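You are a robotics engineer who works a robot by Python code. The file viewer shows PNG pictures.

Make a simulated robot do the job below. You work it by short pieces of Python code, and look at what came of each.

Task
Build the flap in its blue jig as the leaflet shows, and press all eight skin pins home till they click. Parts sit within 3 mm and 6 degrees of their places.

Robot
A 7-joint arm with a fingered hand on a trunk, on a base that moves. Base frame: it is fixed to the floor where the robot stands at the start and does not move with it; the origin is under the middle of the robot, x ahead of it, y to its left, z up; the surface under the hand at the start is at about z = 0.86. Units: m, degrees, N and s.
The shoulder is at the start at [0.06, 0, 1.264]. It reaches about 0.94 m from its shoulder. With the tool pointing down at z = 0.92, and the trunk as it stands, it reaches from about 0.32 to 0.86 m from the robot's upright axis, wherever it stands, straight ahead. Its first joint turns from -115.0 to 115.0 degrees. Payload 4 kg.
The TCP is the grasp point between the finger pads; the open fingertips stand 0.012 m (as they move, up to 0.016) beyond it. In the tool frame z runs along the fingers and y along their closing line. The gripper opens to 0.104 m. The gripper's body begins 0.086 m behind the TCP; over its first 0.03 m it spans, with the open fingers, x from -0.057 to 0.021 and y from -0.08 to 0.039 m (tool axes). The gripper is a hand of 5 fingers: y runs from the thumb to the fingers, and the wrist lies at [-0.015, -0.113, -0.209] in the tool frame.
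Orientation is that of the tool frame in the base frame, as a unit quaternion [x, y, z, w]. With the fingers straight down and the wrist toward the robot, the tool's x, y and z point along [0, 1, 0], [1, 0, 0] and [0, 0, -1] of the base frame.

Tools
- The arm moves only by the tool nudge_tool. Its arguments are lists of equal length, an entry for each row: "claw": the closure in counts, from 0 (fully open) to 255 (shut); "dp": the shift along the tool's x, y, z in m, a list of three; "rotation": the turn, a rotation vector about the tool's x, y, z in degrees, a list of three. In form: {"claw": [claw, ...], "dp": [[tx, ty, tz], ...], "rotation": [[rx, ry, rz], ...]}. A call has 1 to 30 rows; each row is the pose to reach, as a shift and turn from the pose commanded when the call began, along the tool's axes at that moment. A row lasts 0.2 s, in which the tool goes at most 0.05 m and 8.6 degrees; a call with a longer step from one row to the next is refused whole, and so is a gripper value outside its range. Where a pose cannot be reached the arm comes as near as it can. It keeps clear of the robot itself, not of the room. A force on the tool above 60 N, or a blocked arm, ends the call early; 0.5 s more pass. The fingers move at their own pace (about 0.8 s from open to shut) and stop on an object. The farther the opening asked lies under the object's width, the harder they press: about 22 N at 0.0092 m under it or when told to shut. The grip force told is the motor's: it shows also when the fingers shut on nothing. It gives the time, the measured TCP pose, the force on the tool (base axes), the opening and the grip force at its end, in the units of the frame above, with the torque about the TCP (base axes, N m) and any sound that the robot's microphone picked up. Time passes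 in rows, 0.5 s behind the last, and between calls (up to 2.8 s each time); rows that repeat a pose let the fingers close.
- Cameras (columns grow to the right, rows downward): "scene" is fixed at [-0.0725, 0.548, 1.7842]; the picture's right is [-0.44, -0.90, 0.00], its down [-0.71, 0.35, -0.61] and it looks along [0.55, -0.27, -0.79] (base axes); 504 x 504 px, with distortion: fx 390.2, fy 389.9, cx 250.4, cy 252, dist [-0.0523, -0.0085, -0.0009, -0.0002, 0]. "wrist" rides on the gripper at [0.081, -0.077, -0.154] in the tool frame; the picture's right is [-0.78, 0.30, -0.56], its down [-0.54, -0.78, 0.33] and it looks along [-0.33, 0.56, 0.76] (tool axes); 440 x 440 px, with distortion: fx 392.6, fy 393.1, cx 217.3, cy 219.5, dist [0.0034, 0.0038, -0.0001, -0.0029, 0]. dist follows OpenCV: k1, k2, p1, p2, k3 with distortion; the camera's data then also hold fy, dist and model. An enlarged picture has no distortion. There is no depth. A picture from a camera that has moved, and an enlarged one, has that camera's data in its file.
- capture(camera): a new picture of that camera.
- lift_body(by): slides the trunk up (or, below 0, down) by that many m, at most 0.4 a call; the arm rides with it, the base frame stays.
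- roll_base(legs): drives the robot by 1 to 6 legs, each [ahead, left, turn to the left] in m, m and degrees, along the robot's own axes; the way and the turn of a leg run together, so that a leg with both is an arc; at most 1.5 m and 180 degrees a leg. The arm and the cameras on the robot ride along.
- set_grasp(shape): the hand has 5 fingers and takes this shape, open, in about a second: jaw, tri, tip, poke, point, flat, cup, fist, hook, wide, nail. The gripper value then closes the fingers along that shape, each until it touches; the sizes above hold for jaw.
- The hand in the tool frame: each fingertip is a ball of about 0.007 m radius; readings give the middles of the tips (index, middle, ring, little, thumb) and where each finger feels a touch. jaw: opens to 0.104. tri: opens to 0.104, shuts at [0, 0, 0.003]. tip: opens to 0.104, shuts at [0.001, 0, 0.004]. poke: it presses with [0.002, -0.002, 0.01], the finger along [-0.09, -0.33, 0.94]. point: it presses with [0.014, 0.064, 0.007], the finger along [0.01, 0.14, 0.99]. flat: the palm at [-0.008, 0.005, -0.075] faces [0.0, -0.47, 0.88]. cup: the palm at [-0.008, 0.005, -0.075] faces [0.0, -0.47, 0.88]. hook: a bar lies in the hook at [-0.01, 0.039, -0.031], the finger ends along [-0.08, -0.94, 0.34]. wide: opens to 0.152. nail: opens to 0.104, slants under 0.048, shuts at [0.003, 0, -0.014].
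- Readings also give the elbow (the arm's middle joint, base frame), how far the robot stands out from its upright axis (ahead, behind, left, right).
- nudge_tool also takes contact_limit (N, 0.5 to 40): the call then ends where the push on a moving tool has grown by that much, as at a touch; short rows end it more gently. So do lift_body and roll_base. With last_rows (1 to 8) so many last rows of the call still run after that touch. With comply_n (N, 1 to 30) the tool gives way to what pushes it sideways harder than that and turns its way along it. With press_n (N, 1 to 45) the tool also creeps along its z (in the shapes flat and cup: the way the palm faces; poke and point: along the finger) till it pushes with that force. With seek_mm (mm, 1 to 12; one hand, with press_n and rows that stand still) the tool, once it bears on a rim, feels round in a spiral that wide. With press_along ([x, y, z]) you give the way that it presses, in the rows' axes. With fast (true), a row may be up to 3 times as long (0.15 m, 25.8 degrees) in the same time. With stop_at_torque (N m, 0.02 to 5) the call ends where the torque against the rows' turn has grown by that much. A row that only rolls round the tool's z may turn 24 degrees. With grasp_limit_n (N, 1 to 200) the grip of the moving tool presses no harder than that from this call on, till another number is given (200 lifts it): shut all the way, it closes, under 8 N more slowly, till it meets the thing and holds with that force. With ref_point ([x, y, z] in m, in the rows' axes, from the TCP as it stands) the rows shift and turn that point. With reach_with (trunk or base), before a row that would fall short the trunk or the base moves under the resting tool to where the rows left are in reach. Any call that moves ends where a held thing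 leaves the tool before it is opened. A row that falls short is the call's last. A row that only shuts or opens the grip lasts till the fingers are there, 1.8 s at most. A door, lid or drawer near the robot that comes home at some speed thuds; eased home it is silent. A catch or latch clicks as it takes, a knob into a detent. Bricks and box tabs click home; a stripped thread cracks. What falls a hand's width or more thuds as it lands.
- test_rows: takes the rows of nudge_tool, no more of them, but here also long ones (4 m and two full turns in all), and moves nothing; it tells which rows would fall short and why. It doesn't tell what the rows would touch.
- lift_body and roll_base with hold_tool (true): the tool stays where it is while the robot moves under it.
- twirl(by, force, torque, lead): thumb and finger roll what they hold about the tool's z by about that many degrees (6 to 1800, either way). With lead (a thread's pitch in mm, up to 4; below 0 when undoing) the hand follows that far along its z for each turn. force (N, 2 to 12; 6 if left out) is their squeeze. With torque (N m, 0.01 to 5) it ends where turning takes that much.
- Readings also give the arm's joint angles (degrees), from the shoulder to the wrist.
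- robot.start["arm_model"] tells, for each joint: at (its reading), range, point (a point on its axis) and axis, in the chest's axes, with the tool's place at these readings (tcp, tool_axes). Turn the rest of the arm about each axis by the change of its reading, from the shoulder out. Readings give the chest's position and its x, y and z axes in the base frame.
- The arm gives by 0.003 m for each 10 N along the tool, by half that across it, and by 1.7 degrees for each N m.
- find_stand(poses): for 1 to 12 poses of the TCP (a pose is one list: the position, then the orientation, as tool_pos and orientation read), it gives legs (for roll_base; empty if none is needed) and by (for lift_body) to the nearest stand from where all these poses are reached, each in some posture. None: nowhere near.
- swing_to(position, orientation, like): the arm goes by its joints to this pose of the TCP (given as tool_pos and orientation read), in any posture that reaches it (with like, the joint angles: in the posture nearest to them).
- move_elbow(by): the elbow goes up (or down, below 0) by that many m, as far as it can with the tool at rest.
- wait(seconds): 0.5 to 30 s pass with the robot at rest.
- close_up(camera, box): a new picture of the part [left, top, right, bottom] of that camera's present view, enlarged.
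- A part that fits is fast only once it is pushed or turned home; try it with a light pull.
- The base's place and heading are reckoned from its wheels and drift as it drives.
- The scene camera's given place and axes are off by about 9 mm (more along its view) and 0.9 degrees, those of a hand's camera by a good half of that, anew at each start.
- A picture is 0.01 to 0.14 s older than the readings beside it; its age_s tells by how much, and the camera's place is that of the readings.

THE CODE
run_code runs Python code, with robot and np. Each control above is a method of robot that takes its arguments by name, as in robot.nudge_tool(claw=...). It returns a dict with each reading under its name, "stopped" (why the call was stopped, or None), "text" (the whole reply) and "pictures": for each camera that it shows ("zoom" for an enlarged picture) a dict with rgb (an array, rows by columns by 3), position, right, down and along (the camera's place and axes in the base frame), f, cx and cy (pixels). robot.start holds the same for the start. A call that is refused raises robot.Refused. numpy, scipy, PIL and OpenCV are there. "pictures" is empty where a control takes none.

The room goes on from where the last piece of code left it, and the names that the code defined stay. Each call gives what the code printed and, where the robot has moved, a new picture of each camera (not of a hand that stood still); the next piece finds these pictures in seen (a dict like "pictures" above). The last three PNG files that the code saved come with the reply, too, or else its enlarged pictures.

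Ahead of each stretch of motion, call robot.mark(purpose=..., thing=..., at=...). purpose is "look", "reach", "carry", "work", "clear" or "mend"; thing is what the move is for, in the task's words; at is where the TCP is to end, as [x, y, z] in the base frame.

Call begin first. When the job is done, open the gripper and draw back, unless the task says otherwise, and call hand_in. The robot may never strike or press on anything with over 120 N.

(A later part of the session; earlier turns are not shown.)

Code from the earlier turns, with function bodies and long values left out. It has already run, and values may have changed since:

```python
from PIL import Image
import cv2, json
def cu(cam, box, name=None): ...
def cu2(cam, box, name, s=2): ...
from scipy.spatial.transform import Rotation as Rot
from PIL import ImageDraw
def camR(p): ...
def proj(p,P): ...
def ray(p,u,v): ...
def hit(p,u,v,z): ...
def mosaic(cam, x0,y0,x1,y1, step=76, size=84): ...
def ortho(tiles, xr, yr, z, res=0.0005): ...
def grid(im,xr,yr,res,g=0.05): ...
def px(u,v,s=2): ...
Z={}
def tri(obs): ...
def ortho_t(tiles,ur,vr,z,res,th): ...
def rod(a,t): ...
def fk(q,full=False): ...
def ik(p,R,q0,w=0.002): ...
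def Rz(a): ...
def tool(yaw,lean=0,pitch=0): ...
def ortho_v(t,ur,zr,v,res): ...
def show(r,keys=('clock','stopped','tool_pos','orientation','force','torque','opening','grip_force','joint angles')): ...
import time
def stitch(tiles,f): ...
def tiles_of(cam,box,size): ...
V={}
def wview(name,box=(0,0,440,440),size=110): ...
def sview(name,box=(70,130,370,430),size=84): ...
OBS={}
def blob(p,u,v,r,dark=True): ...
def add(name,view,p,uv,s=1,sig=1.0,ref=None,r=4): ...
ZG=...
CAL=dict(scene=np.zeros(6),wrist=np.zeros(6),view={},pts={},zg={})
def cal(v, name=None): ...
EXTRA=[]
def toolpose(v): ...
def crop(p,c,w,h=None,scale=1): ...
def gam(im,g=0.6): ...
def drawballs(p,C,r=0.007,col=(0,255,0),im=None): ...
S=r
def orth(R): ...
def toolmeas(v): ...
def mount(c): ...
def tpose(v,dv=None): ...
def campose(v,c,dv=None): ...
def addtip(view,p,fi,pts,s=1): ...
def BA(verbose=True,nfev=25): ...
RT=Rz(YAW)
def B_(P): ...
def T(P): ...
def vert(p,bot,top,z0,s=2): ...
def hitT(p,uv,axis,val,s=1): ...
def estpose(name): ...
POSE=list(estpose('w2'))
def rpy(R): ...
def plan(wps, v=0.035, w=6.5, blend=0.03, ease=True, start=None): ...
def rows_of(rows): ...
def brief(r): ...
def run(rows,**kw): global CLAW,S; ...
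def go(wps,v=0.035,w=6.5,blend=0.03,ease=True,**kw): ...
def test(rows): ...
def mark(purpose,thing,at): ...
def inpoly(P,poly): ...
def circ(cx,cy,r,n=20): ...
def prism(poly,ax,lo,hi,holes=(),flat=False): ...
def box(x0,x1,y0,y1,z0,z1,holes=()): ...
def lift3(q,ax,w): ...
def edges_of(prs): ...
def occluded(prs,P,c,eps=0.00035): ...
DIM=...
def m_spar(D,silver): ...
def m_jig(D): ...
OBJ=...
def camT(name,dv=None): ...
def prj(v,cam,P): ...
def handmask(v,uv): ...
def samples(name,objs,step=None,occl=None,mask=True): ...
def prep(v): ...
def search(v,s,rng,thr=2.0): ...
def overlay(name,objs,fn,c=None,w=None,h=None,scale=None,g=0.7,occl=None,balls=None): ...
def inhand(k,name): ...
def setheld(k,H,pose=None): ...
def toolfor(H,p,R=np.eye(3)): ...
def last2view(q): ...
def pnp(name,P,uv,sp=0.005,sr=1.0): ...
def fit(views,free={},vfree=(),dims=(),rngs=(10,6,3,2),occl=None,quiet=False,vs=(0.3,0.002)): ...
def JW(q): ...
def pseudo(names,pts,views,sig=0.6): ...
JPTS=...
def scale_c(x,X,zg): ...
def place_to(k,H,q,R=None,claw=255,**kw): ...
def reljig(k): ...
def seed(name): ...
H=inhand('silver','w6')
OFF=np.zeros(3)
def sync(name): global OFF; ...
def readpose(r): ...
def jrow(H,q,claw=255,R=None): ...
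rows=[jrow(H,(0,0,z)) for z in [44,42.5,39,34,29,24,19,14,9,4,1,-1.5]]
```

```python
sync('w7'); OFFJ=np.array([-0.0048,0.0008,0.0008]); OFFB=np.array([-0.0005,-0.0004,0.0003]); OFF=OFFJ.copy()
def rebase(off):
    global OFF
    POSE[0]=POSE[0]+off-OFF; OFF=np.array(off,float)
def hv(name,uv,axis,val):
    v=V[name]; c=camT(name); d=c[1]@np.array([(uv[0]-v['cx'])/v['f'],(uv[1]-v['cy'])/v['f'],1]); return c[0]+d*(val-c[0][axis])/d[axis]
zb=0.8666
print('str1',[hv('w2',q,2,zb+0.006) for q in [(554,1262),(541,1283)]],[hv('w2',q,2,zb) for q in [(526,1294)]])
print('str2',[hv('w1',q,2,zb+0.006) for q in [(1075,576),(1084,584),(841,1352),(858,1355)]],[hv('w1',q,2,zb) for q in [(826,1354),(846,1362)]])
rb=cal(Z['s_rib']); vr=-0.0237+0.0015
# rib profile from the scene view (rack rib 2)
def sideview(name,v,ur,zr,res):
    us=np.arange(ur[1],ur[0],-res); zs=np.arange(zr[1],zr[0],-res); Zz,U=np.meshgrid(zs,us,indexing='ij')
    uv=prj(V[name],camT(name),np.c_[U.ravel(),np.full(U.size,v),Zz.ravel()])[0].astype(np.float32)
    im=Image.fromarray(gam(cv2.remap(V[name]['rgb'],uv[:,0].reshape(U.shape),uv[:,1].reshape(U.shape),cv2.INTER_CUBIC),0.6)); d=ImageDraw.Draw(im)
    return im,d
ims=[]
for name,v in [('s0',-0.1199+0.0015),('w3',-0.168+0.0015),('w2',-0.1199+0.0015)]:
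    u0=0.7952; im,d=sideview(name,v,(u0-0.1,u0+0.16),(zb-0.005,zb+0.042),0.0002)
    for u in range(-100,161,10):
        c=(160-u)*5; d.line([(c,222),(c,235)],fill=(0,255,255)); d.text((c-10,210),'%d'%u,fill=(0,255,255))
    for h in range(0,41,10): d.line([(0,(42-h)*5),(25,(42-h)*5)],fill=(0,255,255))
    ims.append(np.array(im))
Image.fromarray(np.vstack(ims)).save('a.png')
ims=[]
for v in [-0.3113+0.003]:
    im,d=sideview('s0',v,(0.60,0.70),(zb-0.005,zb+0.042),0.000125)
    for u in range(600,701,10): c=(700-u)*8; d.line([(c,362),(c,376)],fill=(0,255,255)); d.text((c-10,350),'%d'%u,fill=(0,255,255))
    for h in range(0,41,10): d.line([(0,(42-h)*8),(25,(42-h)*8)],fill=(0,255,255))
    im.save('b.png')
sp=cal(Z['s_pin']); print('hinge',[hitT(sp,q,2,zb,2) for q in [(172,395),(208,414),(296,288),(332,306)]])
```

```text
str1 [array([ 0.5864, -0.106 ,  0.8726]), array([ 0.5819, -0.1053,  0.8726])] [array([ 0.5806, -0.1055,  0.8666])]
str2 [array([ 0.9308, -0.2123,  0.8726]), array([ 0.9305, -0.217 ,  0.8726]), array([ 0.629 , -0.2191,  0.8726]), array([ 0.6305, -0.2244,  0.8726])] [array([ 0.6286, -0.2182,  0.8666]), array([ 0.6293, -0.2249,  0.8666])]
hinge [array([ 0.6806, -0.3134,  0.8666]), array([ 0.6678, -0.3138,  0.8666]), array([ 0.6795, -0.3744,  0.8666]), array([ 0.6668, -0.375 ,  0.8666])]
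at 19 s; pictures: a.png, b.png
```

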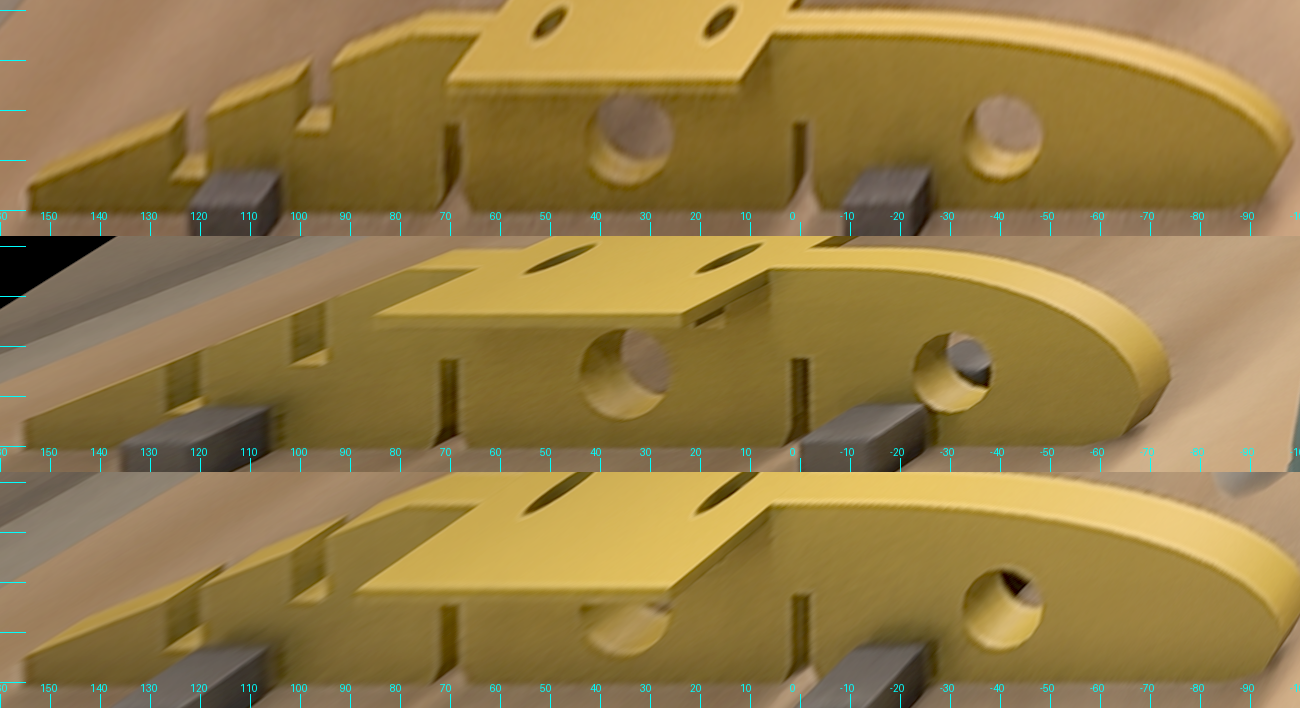

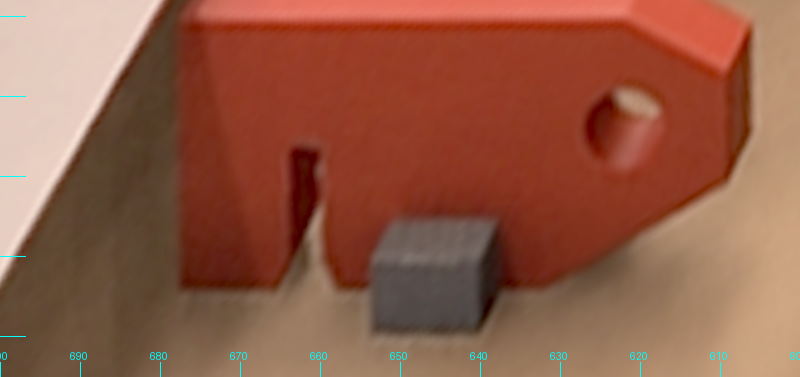

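```python
DIM.update(rHt=35.5,rT=1.5,rtail=155.,rtz=5.,rbend=77.,n1=98.,n2=123.5,nw=3.5,n1z=16.5,n2z=6.5,f0=6.,f1=64.,fw=8.,ft=2.,h0=18.,h1=52.,hr=2.2,mr=9.,mz=15.,
  hT=3.,hH=35.5,hb=16.,hn=-55.,strL=149.,strW=3.,strH=8.,kL=149.,k0=-9.5,kb=78.5,k1=155.,kd=30.,kt=1.,khr=2.2)
def m_rib(D,L):
    H=D['rHt']; top=lambda u:H-(u-D['rbend'])*(H-D['rtz'])/(D['rtail']-D['rbend'])
    q=[(-L+6,0)]
    for c in(0,70): q+=[(c-3.3,0),(c-1.9,5),(c-1.9,H/2),(c+1.9,H/2),(c+1.9,5),(c+3.3,0)]
    q+=[(D['rtail'],0),(D['rtail'],D['rtz'])]
    for c,z in((D['n2'],D['n2z']),(D['n1'],D['n1z'])): w=D['nw']; q+=[(c+w,top(c+w)),(c+w,z),(c-w,z),(c-w,top(c-w))]
    q+=[(D['rbend'],H)]+[(-L*np.sin(a),10+(H-10)*np.cos(a)) for a in np.linspace(0,np.pi/2,9)]
    hs=[circ(35,D['mz'],D['mr'])]
    return [prism(q,1,-D['rT'],D['rT'],hs),box(D['f0'],D['f1'],-D['fw'],D['fw'],H-D['ft'],H+0.01,[circ(D['h0'],0,D['hr'],10),circ(D['h1'],0,D['hr'],10)])]
def m_hinge(D):
    H=D['hH']; n=D['hn']
    q=[(-31,0),(-3.6,0),(-2,5),(-2,H/2),(2,H/2),(2,5),(3.6,0),(D['hb'],0),(D['hb'],H),(n+12.5,H),(n,H-7),(n,14.5)]
    return [prism(q,1,-D['hT'],D['hT'],[circ(-41,20.5,5,14)])]
def m_str(D): return [box(-D['strW'],D['strW'],-D['strL'],D['strL'],0,D['strH'])]
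def m_skin(D):  # origin: over the front slot, underside of the flat part
    t=D['kt']; hs=[circ(u,v,D['khr'],10) for u in(18,52) for v in(-130,-65,65,130)]
    return [box(D['k0'],D['kb'],-D['kL'],D['kL'],0,t,hs),prism([(D['kb'],0),(D['k1'],-D['kd']),(D['k1']+0.37*t,-D['kd']+0.93*t),(D['kb'],t)],1,-D['kL'],D['kL'])]
RL={1:53,2:81,3:39,4:95,5:67}
for i in range(1,6):
    c=T(CAL['pts']['rib%df'%i]); OBJ['rib%d'%i]=dict(fn=(lambda L:lambda D:m_rib(D,L))(RL[i]),p=np.array([c[0]-0.018,c[1],zb]),R=np.eye(3))
OBJ['h1']=dict(fn=m_hinge,p=np.array([0.6645,-0.3166,zb]),R=np.eye(3)); OBJ['h2']=dict(fn=m_hinge,p=np.array([0.6635,-0.3776,zb]),R=np.eye(3))
OBJ['str1']=dict(fn=m_str,p=np.array([0.5835,-0.2545,zb]),R=np.eye(3)); OBJ['str2']=dict(fn=m_str,p=np.array([0.779,-0.2175,zb]),R=Rz(91.3))
c=(T(CAL['pts']['sk1f'])+T(CAL['pts']['sk5f']))/2; OBJ['skin']=dict(fn=m_skin,p=c+[0,0.018,-0.001],R=Rz(-90))
OPEN=[(1758,660),(1480,540),(1370,520),(1070,600),(880,720),(880,800),(1000,890),(1140,950),(1300,960),(1200,1060),(960,1360),(890,1460),(700,1530),(580,1700),(590,1758),(1758,1758)]
V['w1']['mask']=[OPEN]; V['w2']['mask']=[OPEN]; V['s0']['mask']=[]
ribs=['rib%d'%i for i in range(1,6)]
fit({w:ribs for w in['s0','w1','w2','w3']},free={k:((1,1,1),0.5) for k in ribs},dims=['rHt','rT','rtail','rtz','rbend','n1','n2','nw','n1z','n2z','f0','f1','fw','ft','h0','h1','hr','mr','mz'],rngs=(6,4,2))
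fit({w:['str1','str2'] for w in['s0','w1','w2','w3']},free={k:((2,2,0.2),(0.3,0.3,1)) for k in ['str1','str2']},dims=['strL','strW','strH'],rngs=(10,6,4,2),occl=['green'])
fit({w:['skin'] for w in['s0','w1','w2','w3']},free={'skin':(1,0.3)},dims=['kL','k0','kb','k1','kd','kt','khr'],rngs=(10,6,4,2),occl=['h1','h2'])
fit({'s0':['h1','h2']},free={k:((1,1,0.2),0.3) for k in['h1','h2']},dims=['hT','hH','hb','hn'],rngs=(10,6,4,2))
overlay('s0',['skin','h1','h2','str1','str2'],'a.png',(0.74,-0.29,0.88),760,620,1.6); overlay('w2',ribs,'b.png',(800,430),1000,860,1)
```

```text
s0/rib1 357/432 0.17  s0/rib2 398/467 0.20  s0/rib3 335/413 0.24  s0/rib4 403/474 0.24  s0/rib5 386/443 0.26  w1/rib1 211/243 0.32  w1/rib2 184/242 0.19  w1/rib3 174/206 0.34  w1/rib4 231/278 0.24  w1/rib5 170/198 0.32  w2/rib1 152/172 0.41  w2/rib2 190/269 0.25  w2/rib3 196/258 0.40  w2/rib4 269/322 0.29  w2/rib5 159/190 0.25  w3/rib2 44/52 0.24  w3/rib3 81/90 0.33  w3/rib4 236/269 0.26  w3/rib5 250/298 0.32
rib1 p [794.54  24.42 866.87] rot [-0.01  0.3  -0.  ] sd [0.21 0.08 0.2 ] [0.16 0.14 0.05]
rib2 p [794.64 -23.77 866.78] rot [-0.11  0.33  0.03] sd [0.21 0.09 0.19] [0.17 0.13 0.04]
rib3 p [794.78 -71.92 866.6 ] rot [-0.03  0.23  0.12] sd [0.25 0.1  0.24] [0.18 0.15 0.06]
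rib4 p [ 794.73 -119.84  866.64] rot [0.12 0.22 0.09] sd [0.24 0.1  0.21] [0.17 0.12 0.05]
rib5 p [ 794.73 -167.98  866.65] rot [0.06 0.18 0.15] sd [0.28 0.16 0.25] [0.22 0.12 0.07]
{'rHt': (35.89, 0.17), 'rT': (1.55, 0.02), 'rtail': (154.66, 0.63), 'rtz': (6.14, 0.36), 'rbend': (78.05, 0.53), 'n1': (97.95, 0.28), 'n2': (122.93, 0.3), 'nw': (3.57, 0.18), 'n1z': (16.78, 0.4), 'n2z': (7.31, 0.43), 'f0': (5.92, 0.21), 'f1': (64.22, 0.24), 'fw': (8.01, 0.04), 'ft': (2.84, 0.15), 'h0': (18.04, 0.27), 'h1': (52.11, 0.32), 'hr': (2.22, 0.14), 'mr': (9.12, 0.2), 'mz': (14.89, 0.3)}
s0/str1 323/339 0.35  s0/str2 360/362 0.15  w1/str1 110/111 0.24  w1/str2 147/151 0.16  w2/str1 99/104 0.74  w2/str2 107/114 0.21  w3/str1 11/12 0.26  w3/str2 127/128 0.38
str1 p [ 583.51 -254.36  866.65] rot [0.21 0.1  0.13] sd [0.12 0.52 0.19] [0.19 0.28 0.08]
str2 p [ 777.94 -216.75  866.63] rot [-0.05  0.05 91.48] sd [0.41 0.15 0.18] [0.29 0.17 0.13]
{'strL': (149.35, 0.49), 'strW': (2.65, 0.04), 'strH': (8.66, 0.15)}
s0/skin 1096/1100 0.27  w1/skin 100/104 0.12  w2/skin 158/162 0.26  w3/skin 180/192 0.25
skin p [ 829.87 -243.54  908.3 ] rot [ -0.17   0.17 -89.93] sd [0.22 0.46 0.25] [0.16 0.1  0.09]
{'kL': (150.43, 0.24), 'k0': (-10.0, 0.41), 'kb': (78.4, 0.41), 'k1': (155.69, 0.99), 'kd': (29.67, 0.97), 'kt': (0.01, 0.09), 'khr': (2.0, 0.34)}
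s0/h1 136/143 0.19  s0/h2 138/143 0.19
h1 p [ 664.9  -316.29  866.6 ] rot [-0.03  0.03 -0.04] sd [0.36 0.37 0.2 ] [0.29 0.27 0.26]
h2 p [ 664.1  -376.58  866.57] rot [-0.06 -0.01 -0.06] sd [0.36 0.38 0.2 ] [0.29 0.27 0.27]
{'hT': (3.0, 0.15), 'hH': (34.27, 0.35), 'hb': (15.89, 0.42), 'hn': (-53.06, 0.43)}
at 19 s; pictures: a.png, b.png
```

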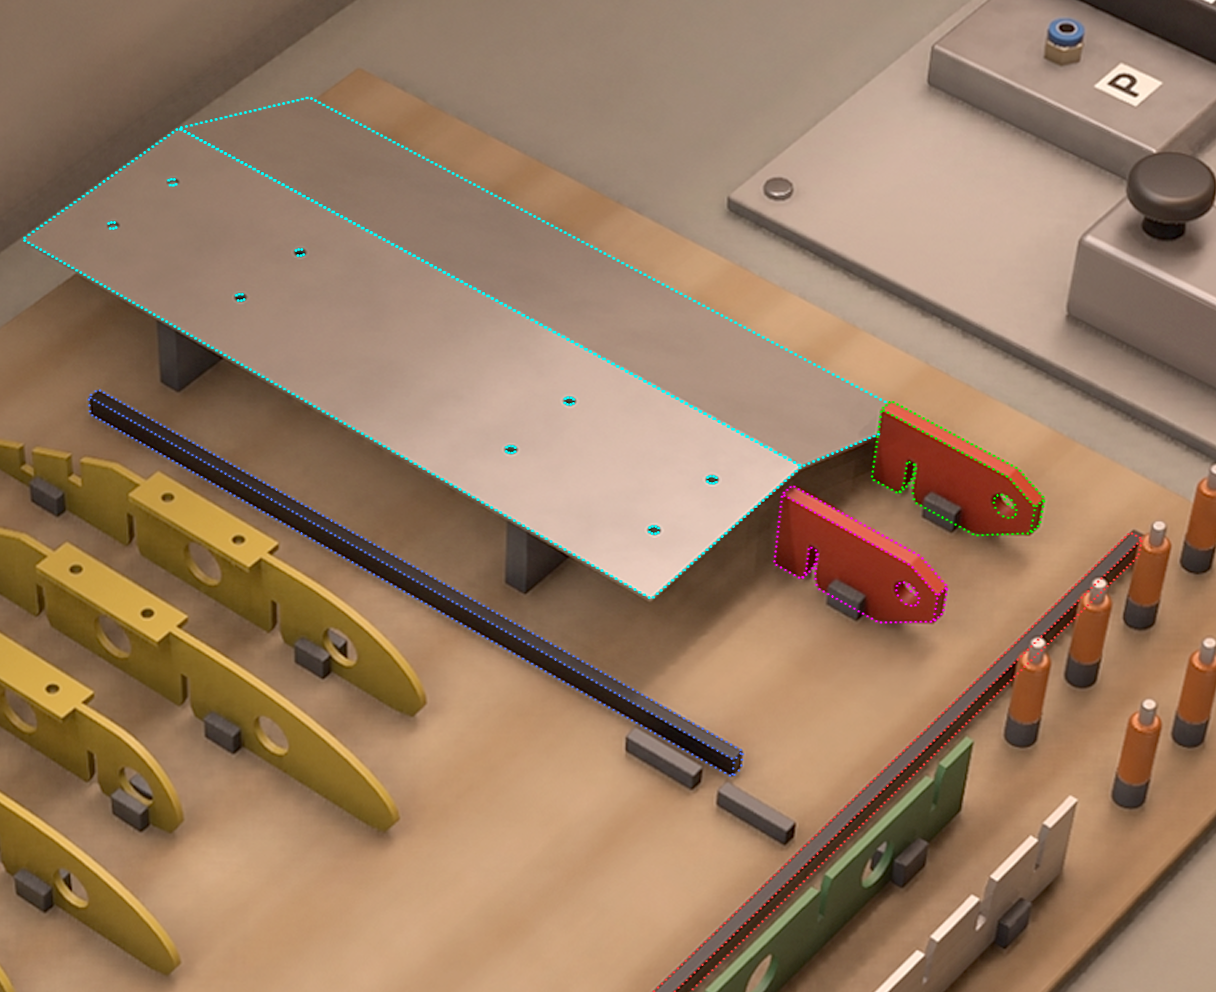

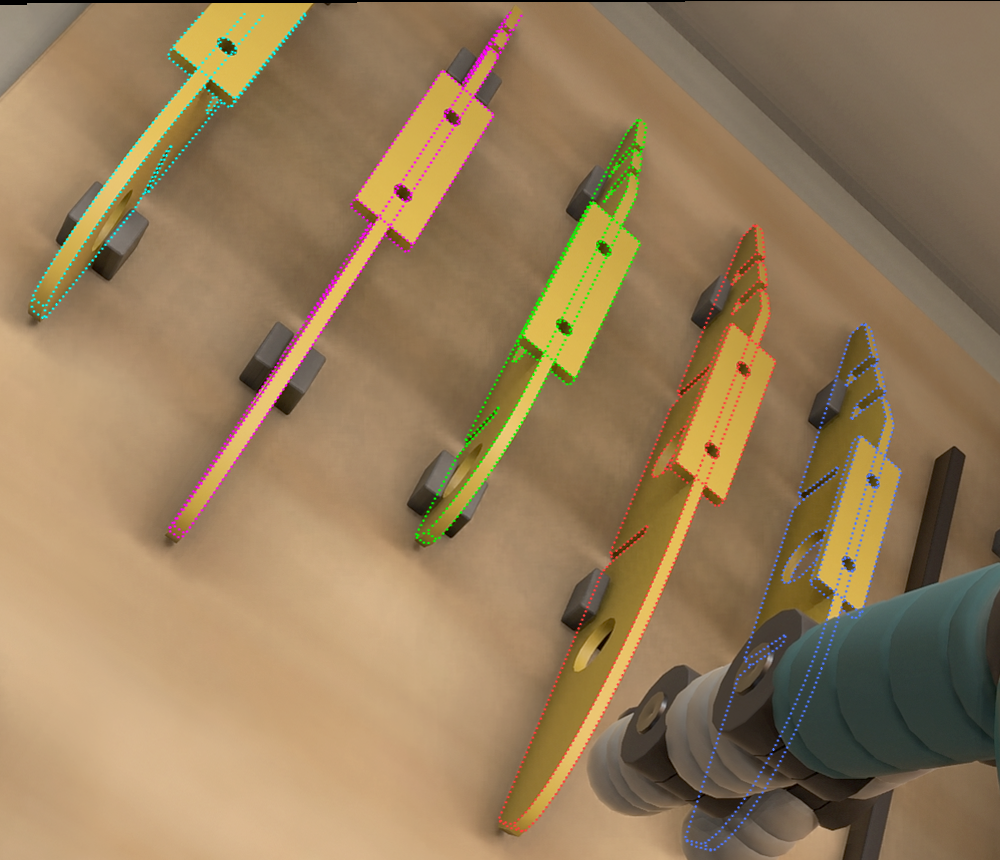

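```python
DIM.update(kt=1.0,kL=150.,k0=-10.,kb=78.4,k1=155.5,kd=30.,rHt=36.,sH=35.6,ft=3.,rtz=6.,rbend=78.,n1=98.,n2=123.,n1z=16.8,n2z=7.3,strW=2.8,strH=8.8,strL=149.5)
OBJ['skin']['p'][2]-=0.001
def tiny(): Image.new('RGB',(8,8)).save('a.png')
mark('clear','silver front spar',POSE[0]+[0,0,0.05])
r=run([(POSE[0],POSE[1],215)])
gp=OBJ['green']['p']+[-0.001,0,0.0172]
mark('reach','green rear spar',gp)
rebase(OFFB); p0=POSE[0]
r=go([(p0+[0,0,0.035],POSE[1],215,0.022),(p0+[0,-0.03,0.062],POSE[1],215),(gp+[0,0.03,0.068],tool(0),225),(gp+[0,0,0.04],tool(0),225,0.025)],v=0.042)
wview('w8'); seed('w8'); V['w8']['mask']=V['w3']['mask']
fit({'w8':['green','rib4','rib5','skin']},vfree=['w8'],rngs=(16,10,6,3,2)); print((estpose('w8')[0]-POSE[0])*1000,rpy(estpose('w8')[1]@POSE[1].T))
overlay('w8',['green','rib4','rib5','skin','str1'],'a.png',scale=0.45)
sview('s8',(76,240,270,420)); V['s8']['mask']=[]
fit({'s8':['silver','jig']},free={'silver':((1,1,0.1),0.3)},rngs=(6,3,2)); reljig('silver')
```

```text
t 19.9 | stopped: None | read-est mm [-1.1  0.1  0.6] deg [-0.2   0.08  0.08] | at [0.5773 0.304  0.8954] | F [ 0.6 -1.2  0.2] M [0.01 0.02 0.  ] | open 0.0177 grip 0.0
    mean force: [1.12, 0.06, 0.63] | fingertips: [[0.0086, 0.016, 0.004], [-0.0096, 0.016, 0.0036], [-0.0256, -0.0084, -0.0564], [-0.0356, -0.0084, -0.0629], [0.0006, -0.0156, 0.0027]] | joint angles: [-77.3, 57.7, -40.6, 103.5, 30.7, 2.1, 27.6] | joints allow a turn about the tool's z of: [160.0, -240.0]
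t 24.2 | stopped: None | read-est mm [1.3 0.5 0.3] deg [-0.07 -0.32  0.28] | at [ 0.5589 -0.106   0.9238] | F [-0.3  0.4  0.5] M [ 0.01  0.05 -0.01] | open 0.0153 grip 0.0
    fingertips: [[0.0086, 0.0132, 0.0042], [-0.009, 0.014, 0.0025], [-0.0246, -0.0072, -0.0554], [-0.0354, -0.0086, -0.0622], [-0.0001, -0.0146, 0.0027]] | joint angles: [13.1, 33.7, -5.4, 128.3, -37.2, -22.5, 22.0] | joints allow a turn about the tool's z of: [230.0, -330.0]
w8/green 172/533 0.23  w8/rib4 289/349 0.74  w8/rib5 216/283 0.46  w8/skin 98/124 1.05
w8 corr [-3.7 -0.1  1.3] [ 0.17 -0.07 -0.05] sd [0.15 0.1  0.32]
[-1.4832  1.6616  1.1073] [ 0.0507 -0.4169  0.1892]
s8/silver 700/718 0.15  s8/jig 2004/2052 0.19
silver p [577.35 303.75 879.98] rot [ 0.04 -0.25  0.  ] sd [0.09 0.13 0.1 ] [0.18 0.15 0.09]
silver rel jig [-0.09  0.73 -0.42] [-0.01 -0.49  0.01]
at 24 s; pictures: scene, wrist, a.png
```

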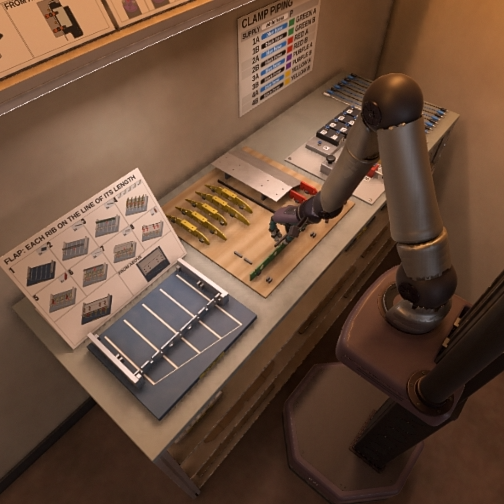

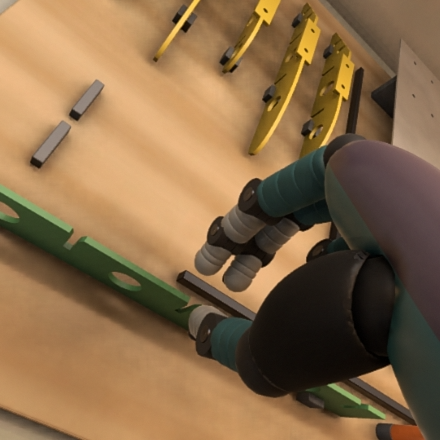

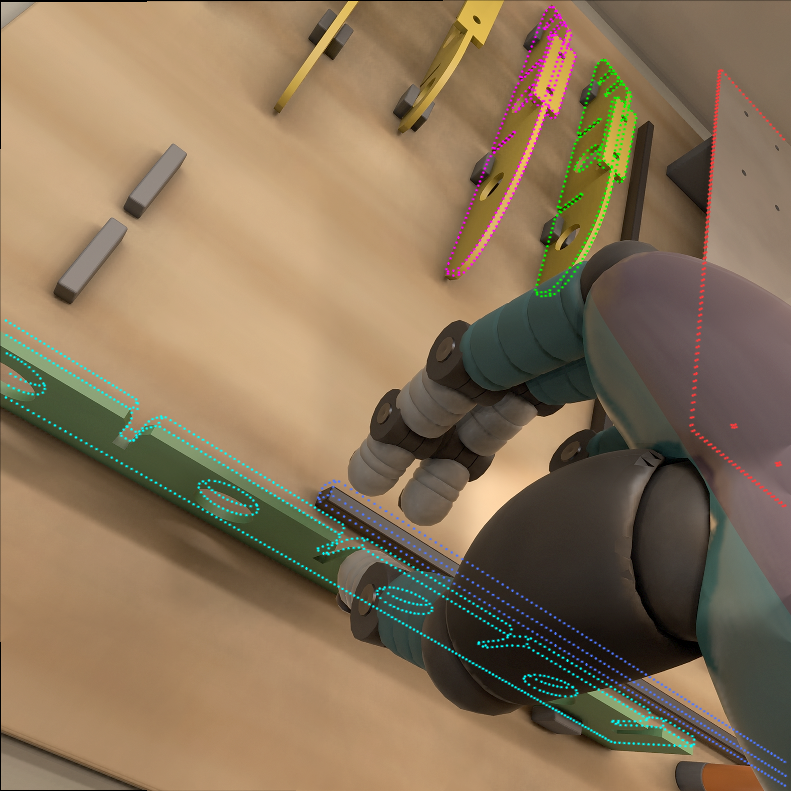

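```python
def gradmap(v,sig):
    key='gm%.1f'%sig
    if key not in v:
        g=cv2.GaussianBlur(prep(v),(0,0),sig); gx=cv2.Sobel(g,cv2.CV_32F,1,0,ksize=3)/8; gy=cv2.Sobel(g,cv2.CV_32F,0,1,ksize=3)/8
        v[key]=np.dstack([(gx*gx).sum(2),(gx*gy).sum(2),(gy*gy).sum(2)])*(sig*sig+1)
    return v[key]
def coarse(views,obj=None,view=None,sp=2.5,sr=0.4,occl=None,n=1500,centre=None):
    # cross-entropy search of one object's pose or one view's pose
    D=[]
    for w,objs in views.items():
        for k,s in samples(w,objs,occl=occl,step=(16 if V[w]['cam']=='wrist' else 7)).items():
            if not len(s['ei']): continue
            E=edges_of(OBJ[k]['fn'](DIM)); t=s['t'][:,None]; D.append((w,((E[s['ei'],0]*(1-t)+E[s['ei'],1]*t)@OBJ[k]['R'].T+OBJ[k]['p']),s['n']))
    c=np.array(centre) if centre is not None else (OBJ[obj]['p'] if obj else estpose(view)[0])
    s0=np.r_[np.radians(np.ones(3)*sr),np.ones(3)*np.array(sp)/1000]; mu=np.zeros(6); C=np.diag(s0**2); rs=np.random.RandomState(0)
    for it,sig in enumerate([3,3,3,3,2,2,2,1.2,1.2,1.2]):
        X=rs.multivariate_normal(mu,C,n*(3 if it==0 else 1)); Rs=Rot.from_rotvec(X[:,:3]).as_matrix(); sc=np.zeros(len(X)); N=0
        for w,P,nn in D:
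            v=V[w]; cam=camT(w); Q=np.einsum('nij,pj->npi',Rs,P-c)+c+X[:,None,3:]; q=(Q-cam[0])@cam[1]
            G=cv2.remap(gradmap(v,sig if v['cam']=='wrist' else max(0.6,sig/2)),(v['f']*q[...,0]/q[...,2]+v['cx']).astype(np.float32),(v['f']*q[...,1]/q[...,2]+v['cy']).astype(np.float32),cv2.INTER_LINEAR)
            e=np.sqrt(np.maximum(G[...,0]*nn[:,0]**2+2*G[...,1]*nn[:,0]*nn[:,1]+G[...,2]*nn[:,1]**2,0)); sc+=np.tanh(e/8).sum(1); N+=len(P)
        sc=sc/N-0.004*((X/s0)**2).sum(1); el=X[np.argsort(-sc)[:30]]; mu=el.mean(0); C=np.cov(el.T)*1.3+np.diag((s0*0.02)**2)
    Rm=Rot.from_rotvec(mu[:3]).as_matrix()
    if obj: OBJ[obj]['p']=Rm@(OBJ[obj]['p']-c)+c+mu[3:]; OBJ[obj]['R']=Rm@OBJ[obj]['R']
    else:
        p,R=estpose(view); p=Rm.T@(p-c-mu[3:])+c; R=Rm.T@R; p0,R_=tpose(V[view]); CAL['view'][view]=np.r_[Rot.from_matrix(RT@R@R_.T).as_rotvec(),B_(p)-p0]
    return round(float(sc.max()),2)
def purge(keep=()):
    for w,v in V.items():
        if w not in keep:
            for k in [k for k in v if k=='g' or k.startswith('gm')]: del v[k]
def locate(w,objs,occl=None,**kw):
    seed(w); s=coarse({w:objs},view=w,occl=occl,**kw); fit({w:objs},vfree=[w],rngs=(5,3,2),occl=occl,vs=(0.6,0.005))
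    print(' score',s,'tool vs plan mm',((estpose(w)[0]-POSE[0])*1000).round(2),'deg',rpy(estpose(w)[1]@POSE[1].T).round(2))
t=time.time(); locate('w8',['green','rib4','rib5','skin','str1','str2']); print(time.time()-t)
overlay('w8',['green','rib4','rib5','skin','str1'],'a.png',scale=0.45)
```

```text
w8/green 471/515 0.34  w8/rib4 310/351 0.39  w8/rib5 235/285 0.46  w8/skin 74/123 0.20  w8/str1 129/180 0.28  w8/str2 107/108 0.72
w8 corr [-0.3 -0.5  0.6] [-0.05  0.1  -0.13] sd [0.07 0.06 0.15]
 score 0.85 tool vs plan mm [1.91 1.3  0.42] deg [-0.17 -0.25  0.11]
8.556049823760986
at 24 s; pictures: a.png
```

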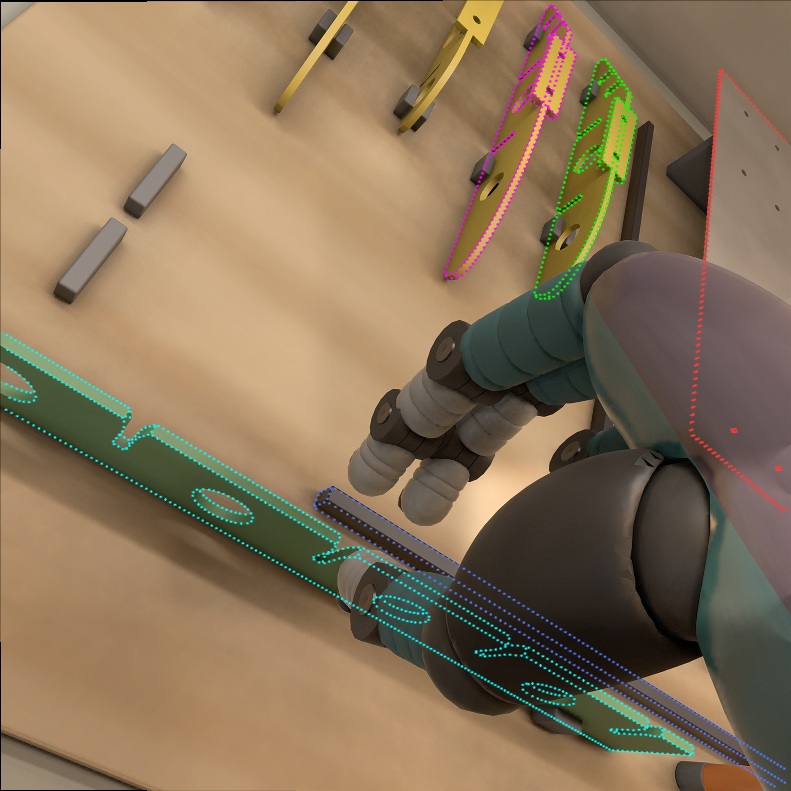

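```python
sync('w8')
Hs=(np.array([0,-0.0006,0.0163]),tool(0).T@Rot.from_rotvec(np.radians([0,2.5,-1.2])).as_matrix())
pt,Rt=toolfor(Hs,OBJ['green']['p']); print(pt)
r=go([(pt+[-0.001,0,0.022],Rt,225),(pt+[-0.001,0,0],Rt,225)],v=0.018,blend=0.01)
r=run([(pt,Rt,255)])
if np.linalg.norm(r['force'])<6 and r['grip_force']>15:
    pj,Rj=toolfor(Hs,JW((70,0,52)))
    mark('carry','green rear spar',toolfor(Hs,JW((70,0,0)))[0])
    rebase(OFFJ); p0=POSE[0]
    r=go([(p0+[0,0,0.025],POSE[1],255,0.015),(p0+[0.004,0.01,0.075],POSE[1],255,0.028),(pj+[0,-0.04,0.018],Rj,255),(pj,Rj,255,0.025)],v=0.04,blend=0.03)
    wview('w9'); sview('s9',(76,270,210,410)); seed('w9'); setheld('green',Hs); V['s9']['mask']=[]
    locate('w9',['jig','silver'],occl=['green']); setheld('green',Hs,estpose('w9'))
    print(coarse({'w9':['green']},obj='green',sp=1,sr=1,centre=estpose('w9')[0]))
    fit({'w9':['green','silver','jig'],'s9':['green']},free={'green':(1,1)},vfree=['w9'],vs=(1,0.005),rngs=(6,3,2)); reljig('green')
    H=inhand('green','w9'); print('in hand',H[0],rpy(tool(0)@H[1]))
    Image.fromarray(np.hstack([overlay('w9',['green','silver','jig'],None,(879,879),1750,1750,0.4),overlay('s9',['green'],None,(0.64,0.37,0.92),500,500,1.4)])).save('a.png')
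```

```text
[ 0.5598 -0.106   0.8829]
t 25.7 | stopped: None | read-est mm [ 0.3 -0.6  1.4] deg [0.07 0.24 0.11] | at [ 0.5588 -0.106   0.8829] | F [-0.3 -1.1  1.6] M [ 0.01 -0.02 -0.03] | open 0.0151 grip 0.1
    fingertips: [[0.0086, 0.0132, 0.0042], [-0.0095, 0.0132, 0.0027], [-0.0246, -0.0072, -0.0554], [-0.0354, -0.0086, -0.0622], [-0.0001, -0.0146, 0.0027]] | touch: [-, [-0.0101, 0.0208, 0.0054], -, -, -] | joint angles: [10.5, 42.8, -9.4, 127.7, -32.7, -33.2, 17.0] | joints allow a turn about the tool's z of: [240.0, -330.0]
t 27.2 | stopped: None | read-est mm [-0.2 -2.1  1.6] deg [0.   0.34 0.1 ] | at [ 0.5598 -0.106   0.8829] | F [ 0.2 -1.7  0.6] M [ 0.   -0.02 -0.05] | open 0.0 grip 22.3
    fingertips: [[0.0122, 0.0048, 0.0047], [-0.009, 0.0041, 0.0039], [-0.0231, -0.0063, -0.0617], [-0.0365, -0.0067, -0.0679], [0.0011, -0.0075, 0.0035]] | touch: [[0.012, 0.001, 0.0034], [-0.0093, 0.0006, 0.0036], -, -, [0.0006, -0.0028, 0.0029]] | joint angles: [10.5, 43.0, -9.4, 127.4, -32.7, -33.0, 17.1] | joints allow a turn about the tool's z of: [240.0, -330.0]
t 31.8 | stopped: None | read-est mm [-1.6 -0.6  1.5] deg [0.13 0.15 0.27] | at [0.6476 0.303  0.9484] | F [-0.7 -0.3 -0.9] M [-0.03  0.    0.  ] | open 0.0 grip 22.2
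    fingertips: [[0.0045, 0.0058, 0.0041], [-0.0127, 0.0034, 0.0037], [-0.0248, -0.0038, -0.0664], [-0.037, -0.0051, -0.071], [-0.0014, -0.0068, 0.0015]] | touch: [[0.0056, 0.0017, 0.0026], [-0.0123, -0.0005, 0.0028], -, -, [-0.002, -0.0022, 0.003]] | joint angles: [-68.8, 54.0, -40.9, 93.7, 19.5, 11.5, 30.3] | joints allow a turn about the tool's z of: [130.0, -190.0]
w9/jig 632/811 0.35  w9/silver 145/145 0.23
w9 corr [-5.   2.  -0.3] [-0.01 -0.12 -0.11] sd [0.05 0.05 0.08]
 score 0.82 tool vs plan mm [-2.67  0.36 -0.89] deg [0.05 0.04 0.04]
0.62
w9/green 625/664 0.22  w9/silver 117/146 0.46  w9/jig 637/703 0.46  s9/green 509/857 0.31
green p [645.   304.04 932.9 ] rot [-0.13  3.78 -6.05] sd [0.07 0.06 0.15] [0.07 0.1  0.05]
w9 corr [-4.9  1.9 -0. ] [ 0.09  0.03 -0.13] sd [0.04 0.05 0.06]
green rel jig [67.33  1.08 52.8 ] [-0.18  3.53 -6.05]
in hand [ 0.0008 -0.0005  0.0148] [-0.3763  6.0856 -7.2683]
at 32 s; pictures: scene, wrist, a.png
```

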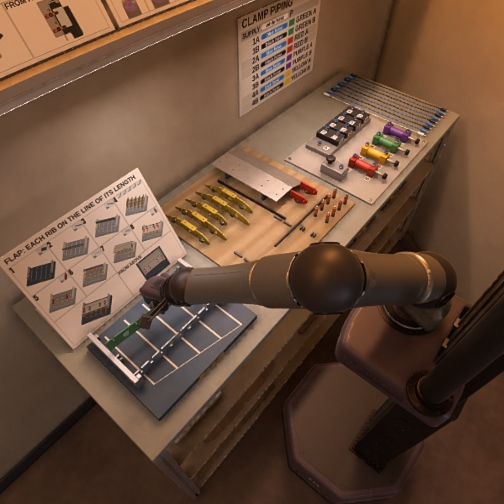

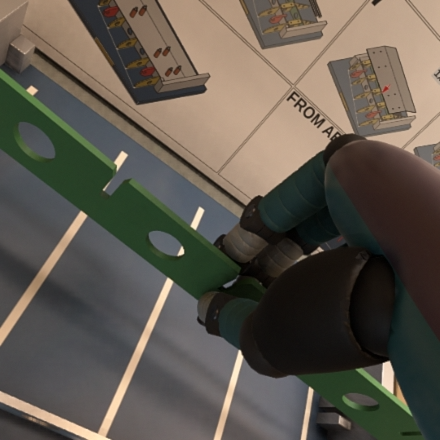

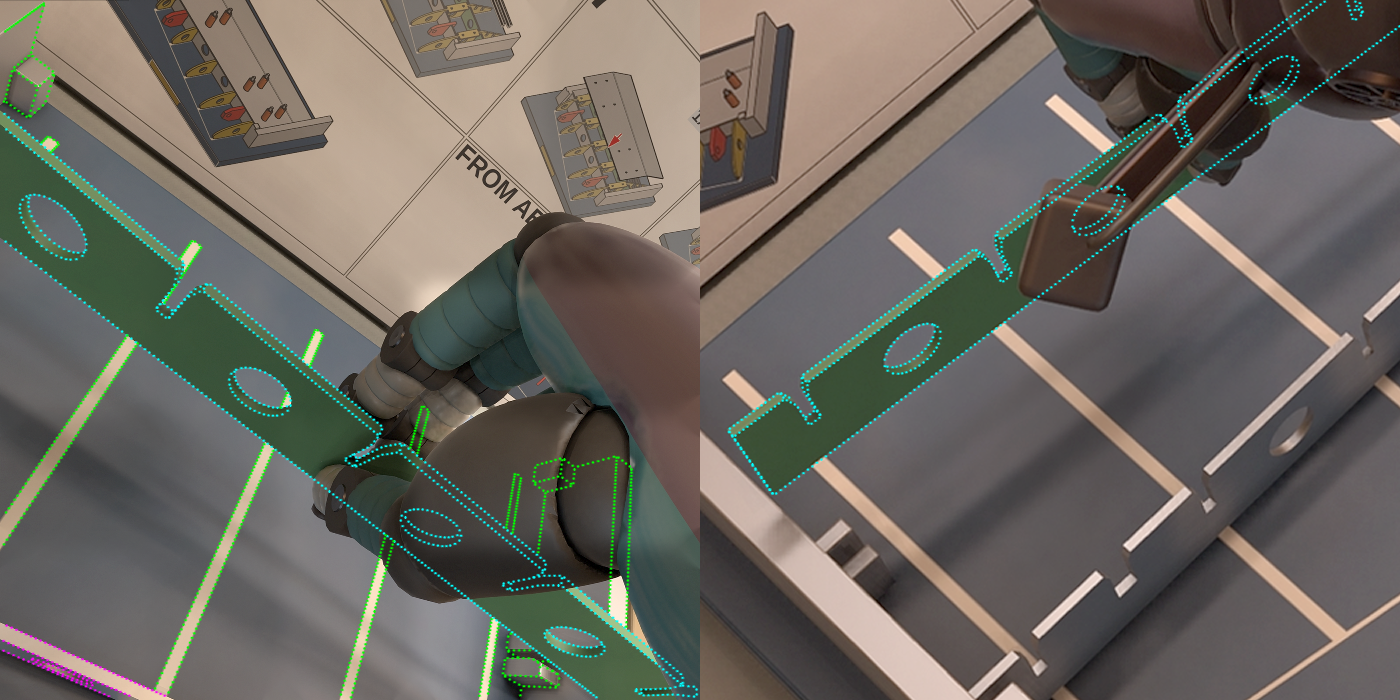

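```python
def measure(n,k,H,static,sbox=None,sp=1,sr=1,show=True,ssize=500,mask=None,sc=None):
    w='w%d'%n; s='s%d'%n; wview(w); seed(w); setheld(k,H)
    if mask is not None: V[w]['mask']=mask
    locate(w,static,occl=[k]); setheld(k,H,estpose(w))
    print(' held score',coarse({w:[k]},obj=k,sp=sp,sr=sr,centre=estpose(w)[0],occl=static))
    vw={w:[k]+static}
    if sbox: sview(s,sbox); V[s]['mask']=[]; vw[s]=[k]
    fit(vw,free={k:(1.5,1.5)},vfree=[w],vs=(1,0.005),rngs=(5,3,2),occl=static); reljig(k)
    H=inhand(k,w); print('in hand',H[0],rpy(tool(0)@H[1]))
    ims=[overlay(w,[k]+static,None,(879,879),1750,1750,0.36)]
    if sbox: ims.append(overlay(s,[k],None,OBJ[k]['p']+(0 if sc is None else np.array(sc)),ssize,ssize,630/ssize,occl=static)[:630])
    if show: Image.fromarray(np.hstack([i[:629] for i in ims])).save('a.png')
    else: tiny()
    purge([w,s]); sync(w); return H
sync('w9')
r=place_to('green',H,(70,0,44.5),v=0.005,w=3)
H=measure(10,'green',H,['jig','silver'],(76,270,210,410),show=False)
```

```text
t 33.2 | stopped: None | read-est mm [ 0.3 -0.2 -0.2] deg [-0.12 -0.07  0.19] | at [0.6468 0.3021 0.9394] | F [ 0.2  0.8 -0.4] M [-0.01  0.05 -0.02] | open 0.0 grip 21.9
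    fingertips: [[0.0052, -0.0088, -0.0014], [-0.006, 0.0042, 0.0033], [-0.0248, -0.0038, -0.0664], [-0.037, -0.0051, -0.071], [-0.0176, 0.0068, -0.0049]] | touch: [-, [-0.0096, 0.0026, 0.0028], -, -, [-0.013, 0.0077, -0.0042]] | joint angles: [-65.4, 52.8, -36.0, 96.8, 17.1, 1.9, 25.8] | joints allow a turn about the tool's z of: [150.0, -210.0]
w10/jig 672/728 0.43  w10/silver 137/138 0.26
w10 corr [-4.7  1.2  0.3] [ 0.15 -0.06 -0.07] sd [0.04 0.05 0.07]
 score 0.96 tool vs plan mm [ 0.59 -0.15 -0.05] deg [ 0.05 -0.1   0.04]
 held score 0.13
w10/green 62/678 0.53  w10/jig 637/703 0.40  w10/silver 137/138 0.24  s10/green 196/824 0.58
green p [647.69 302.6  925.55] rot [ 1.05  0.67 -0.75] sd [0.31 0.14 0.36] [0.27 0.43 0.21]
w10 corr [-4.7  1.2  0.4] [ 0.15 -0.07 -0.09] sd [0.04 0.05 0.07]
green rel jig [70.05 -0.37 45.46] [ 0.99  0.42 -0.75]
in hand [ 0.0006 -0.001   0.0138] [ 0.5504  6.5511 -8.0933]
at 33 s; pictures: scene, wrist, a.png
```

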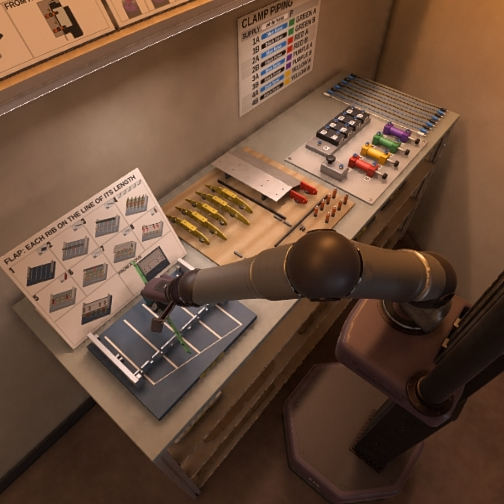

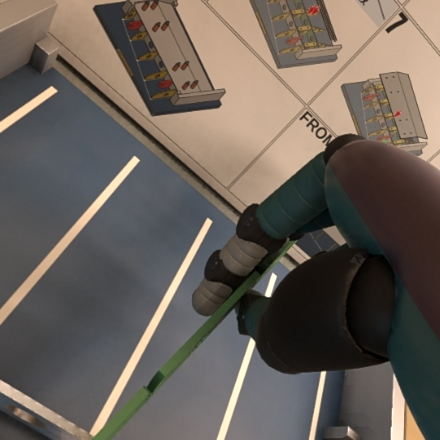

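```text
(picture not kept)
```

```python
sview('s10',(100,235,260,395)); V['s10']['mask']=[]
Image.fromarray(gam(V['s10']['rgb'],0.7)).save('a.png')
Image.fromarray(gam(V['w10']['rgb'],0.6)).resize((1172,1172),Image.LANCZOS).save('b.png')
print(V['s10']['rgb'].shape, S['text'])
```

```text
(968, 968, 3) clock: 33.2
tool_pos: [0.4598, 0.551, 0.9392]
orientation: [0.477, 0.877, 0.045, 0.025]
force: [-0.2, 0.8, -0.4]
torque: [-0.03, 0.04, -0.02]
opening: 0.0
grip_force: 21.9
shape: tri
fingertips: [[0.0052, -0.0088, -0.0014], [-0.006, 0.0042, 0.0033], [-0.0248, -0.0038, -0.0664], [-0.037, -0.0051, -0.071], [-0.0176, 0.0068, -0.0049]]
touch: [-, [-0.0096, 0.0026, 0.0028], -, -, [-0.013, 0.0077, -0.0042]]
joint angles: [-65.4, 52.8, -36.0, 96.8, 17.1, 1.9, 25.8]
elbow: [0.1525, 0.3243, 1.385]
joints allow a turn about the tool's z of: [150.0, -210.0]
trunk travel left (down, up): [-0.754, 0.236]
robot x, y, heading: [0.1032, 0.0178, 25.2]
stands out: [0.594, 0.276, 0.358, 0.276]
chest position: [0.0992, 0.0239, 1.1745]
chest axes: [[0.9073, 0.4205, -0.0012], [-0.4205, 0.9073, -0.0021], [0.0002, 0.0024, 1.0]]
at 33 s; pictures: a.png, b.png
```

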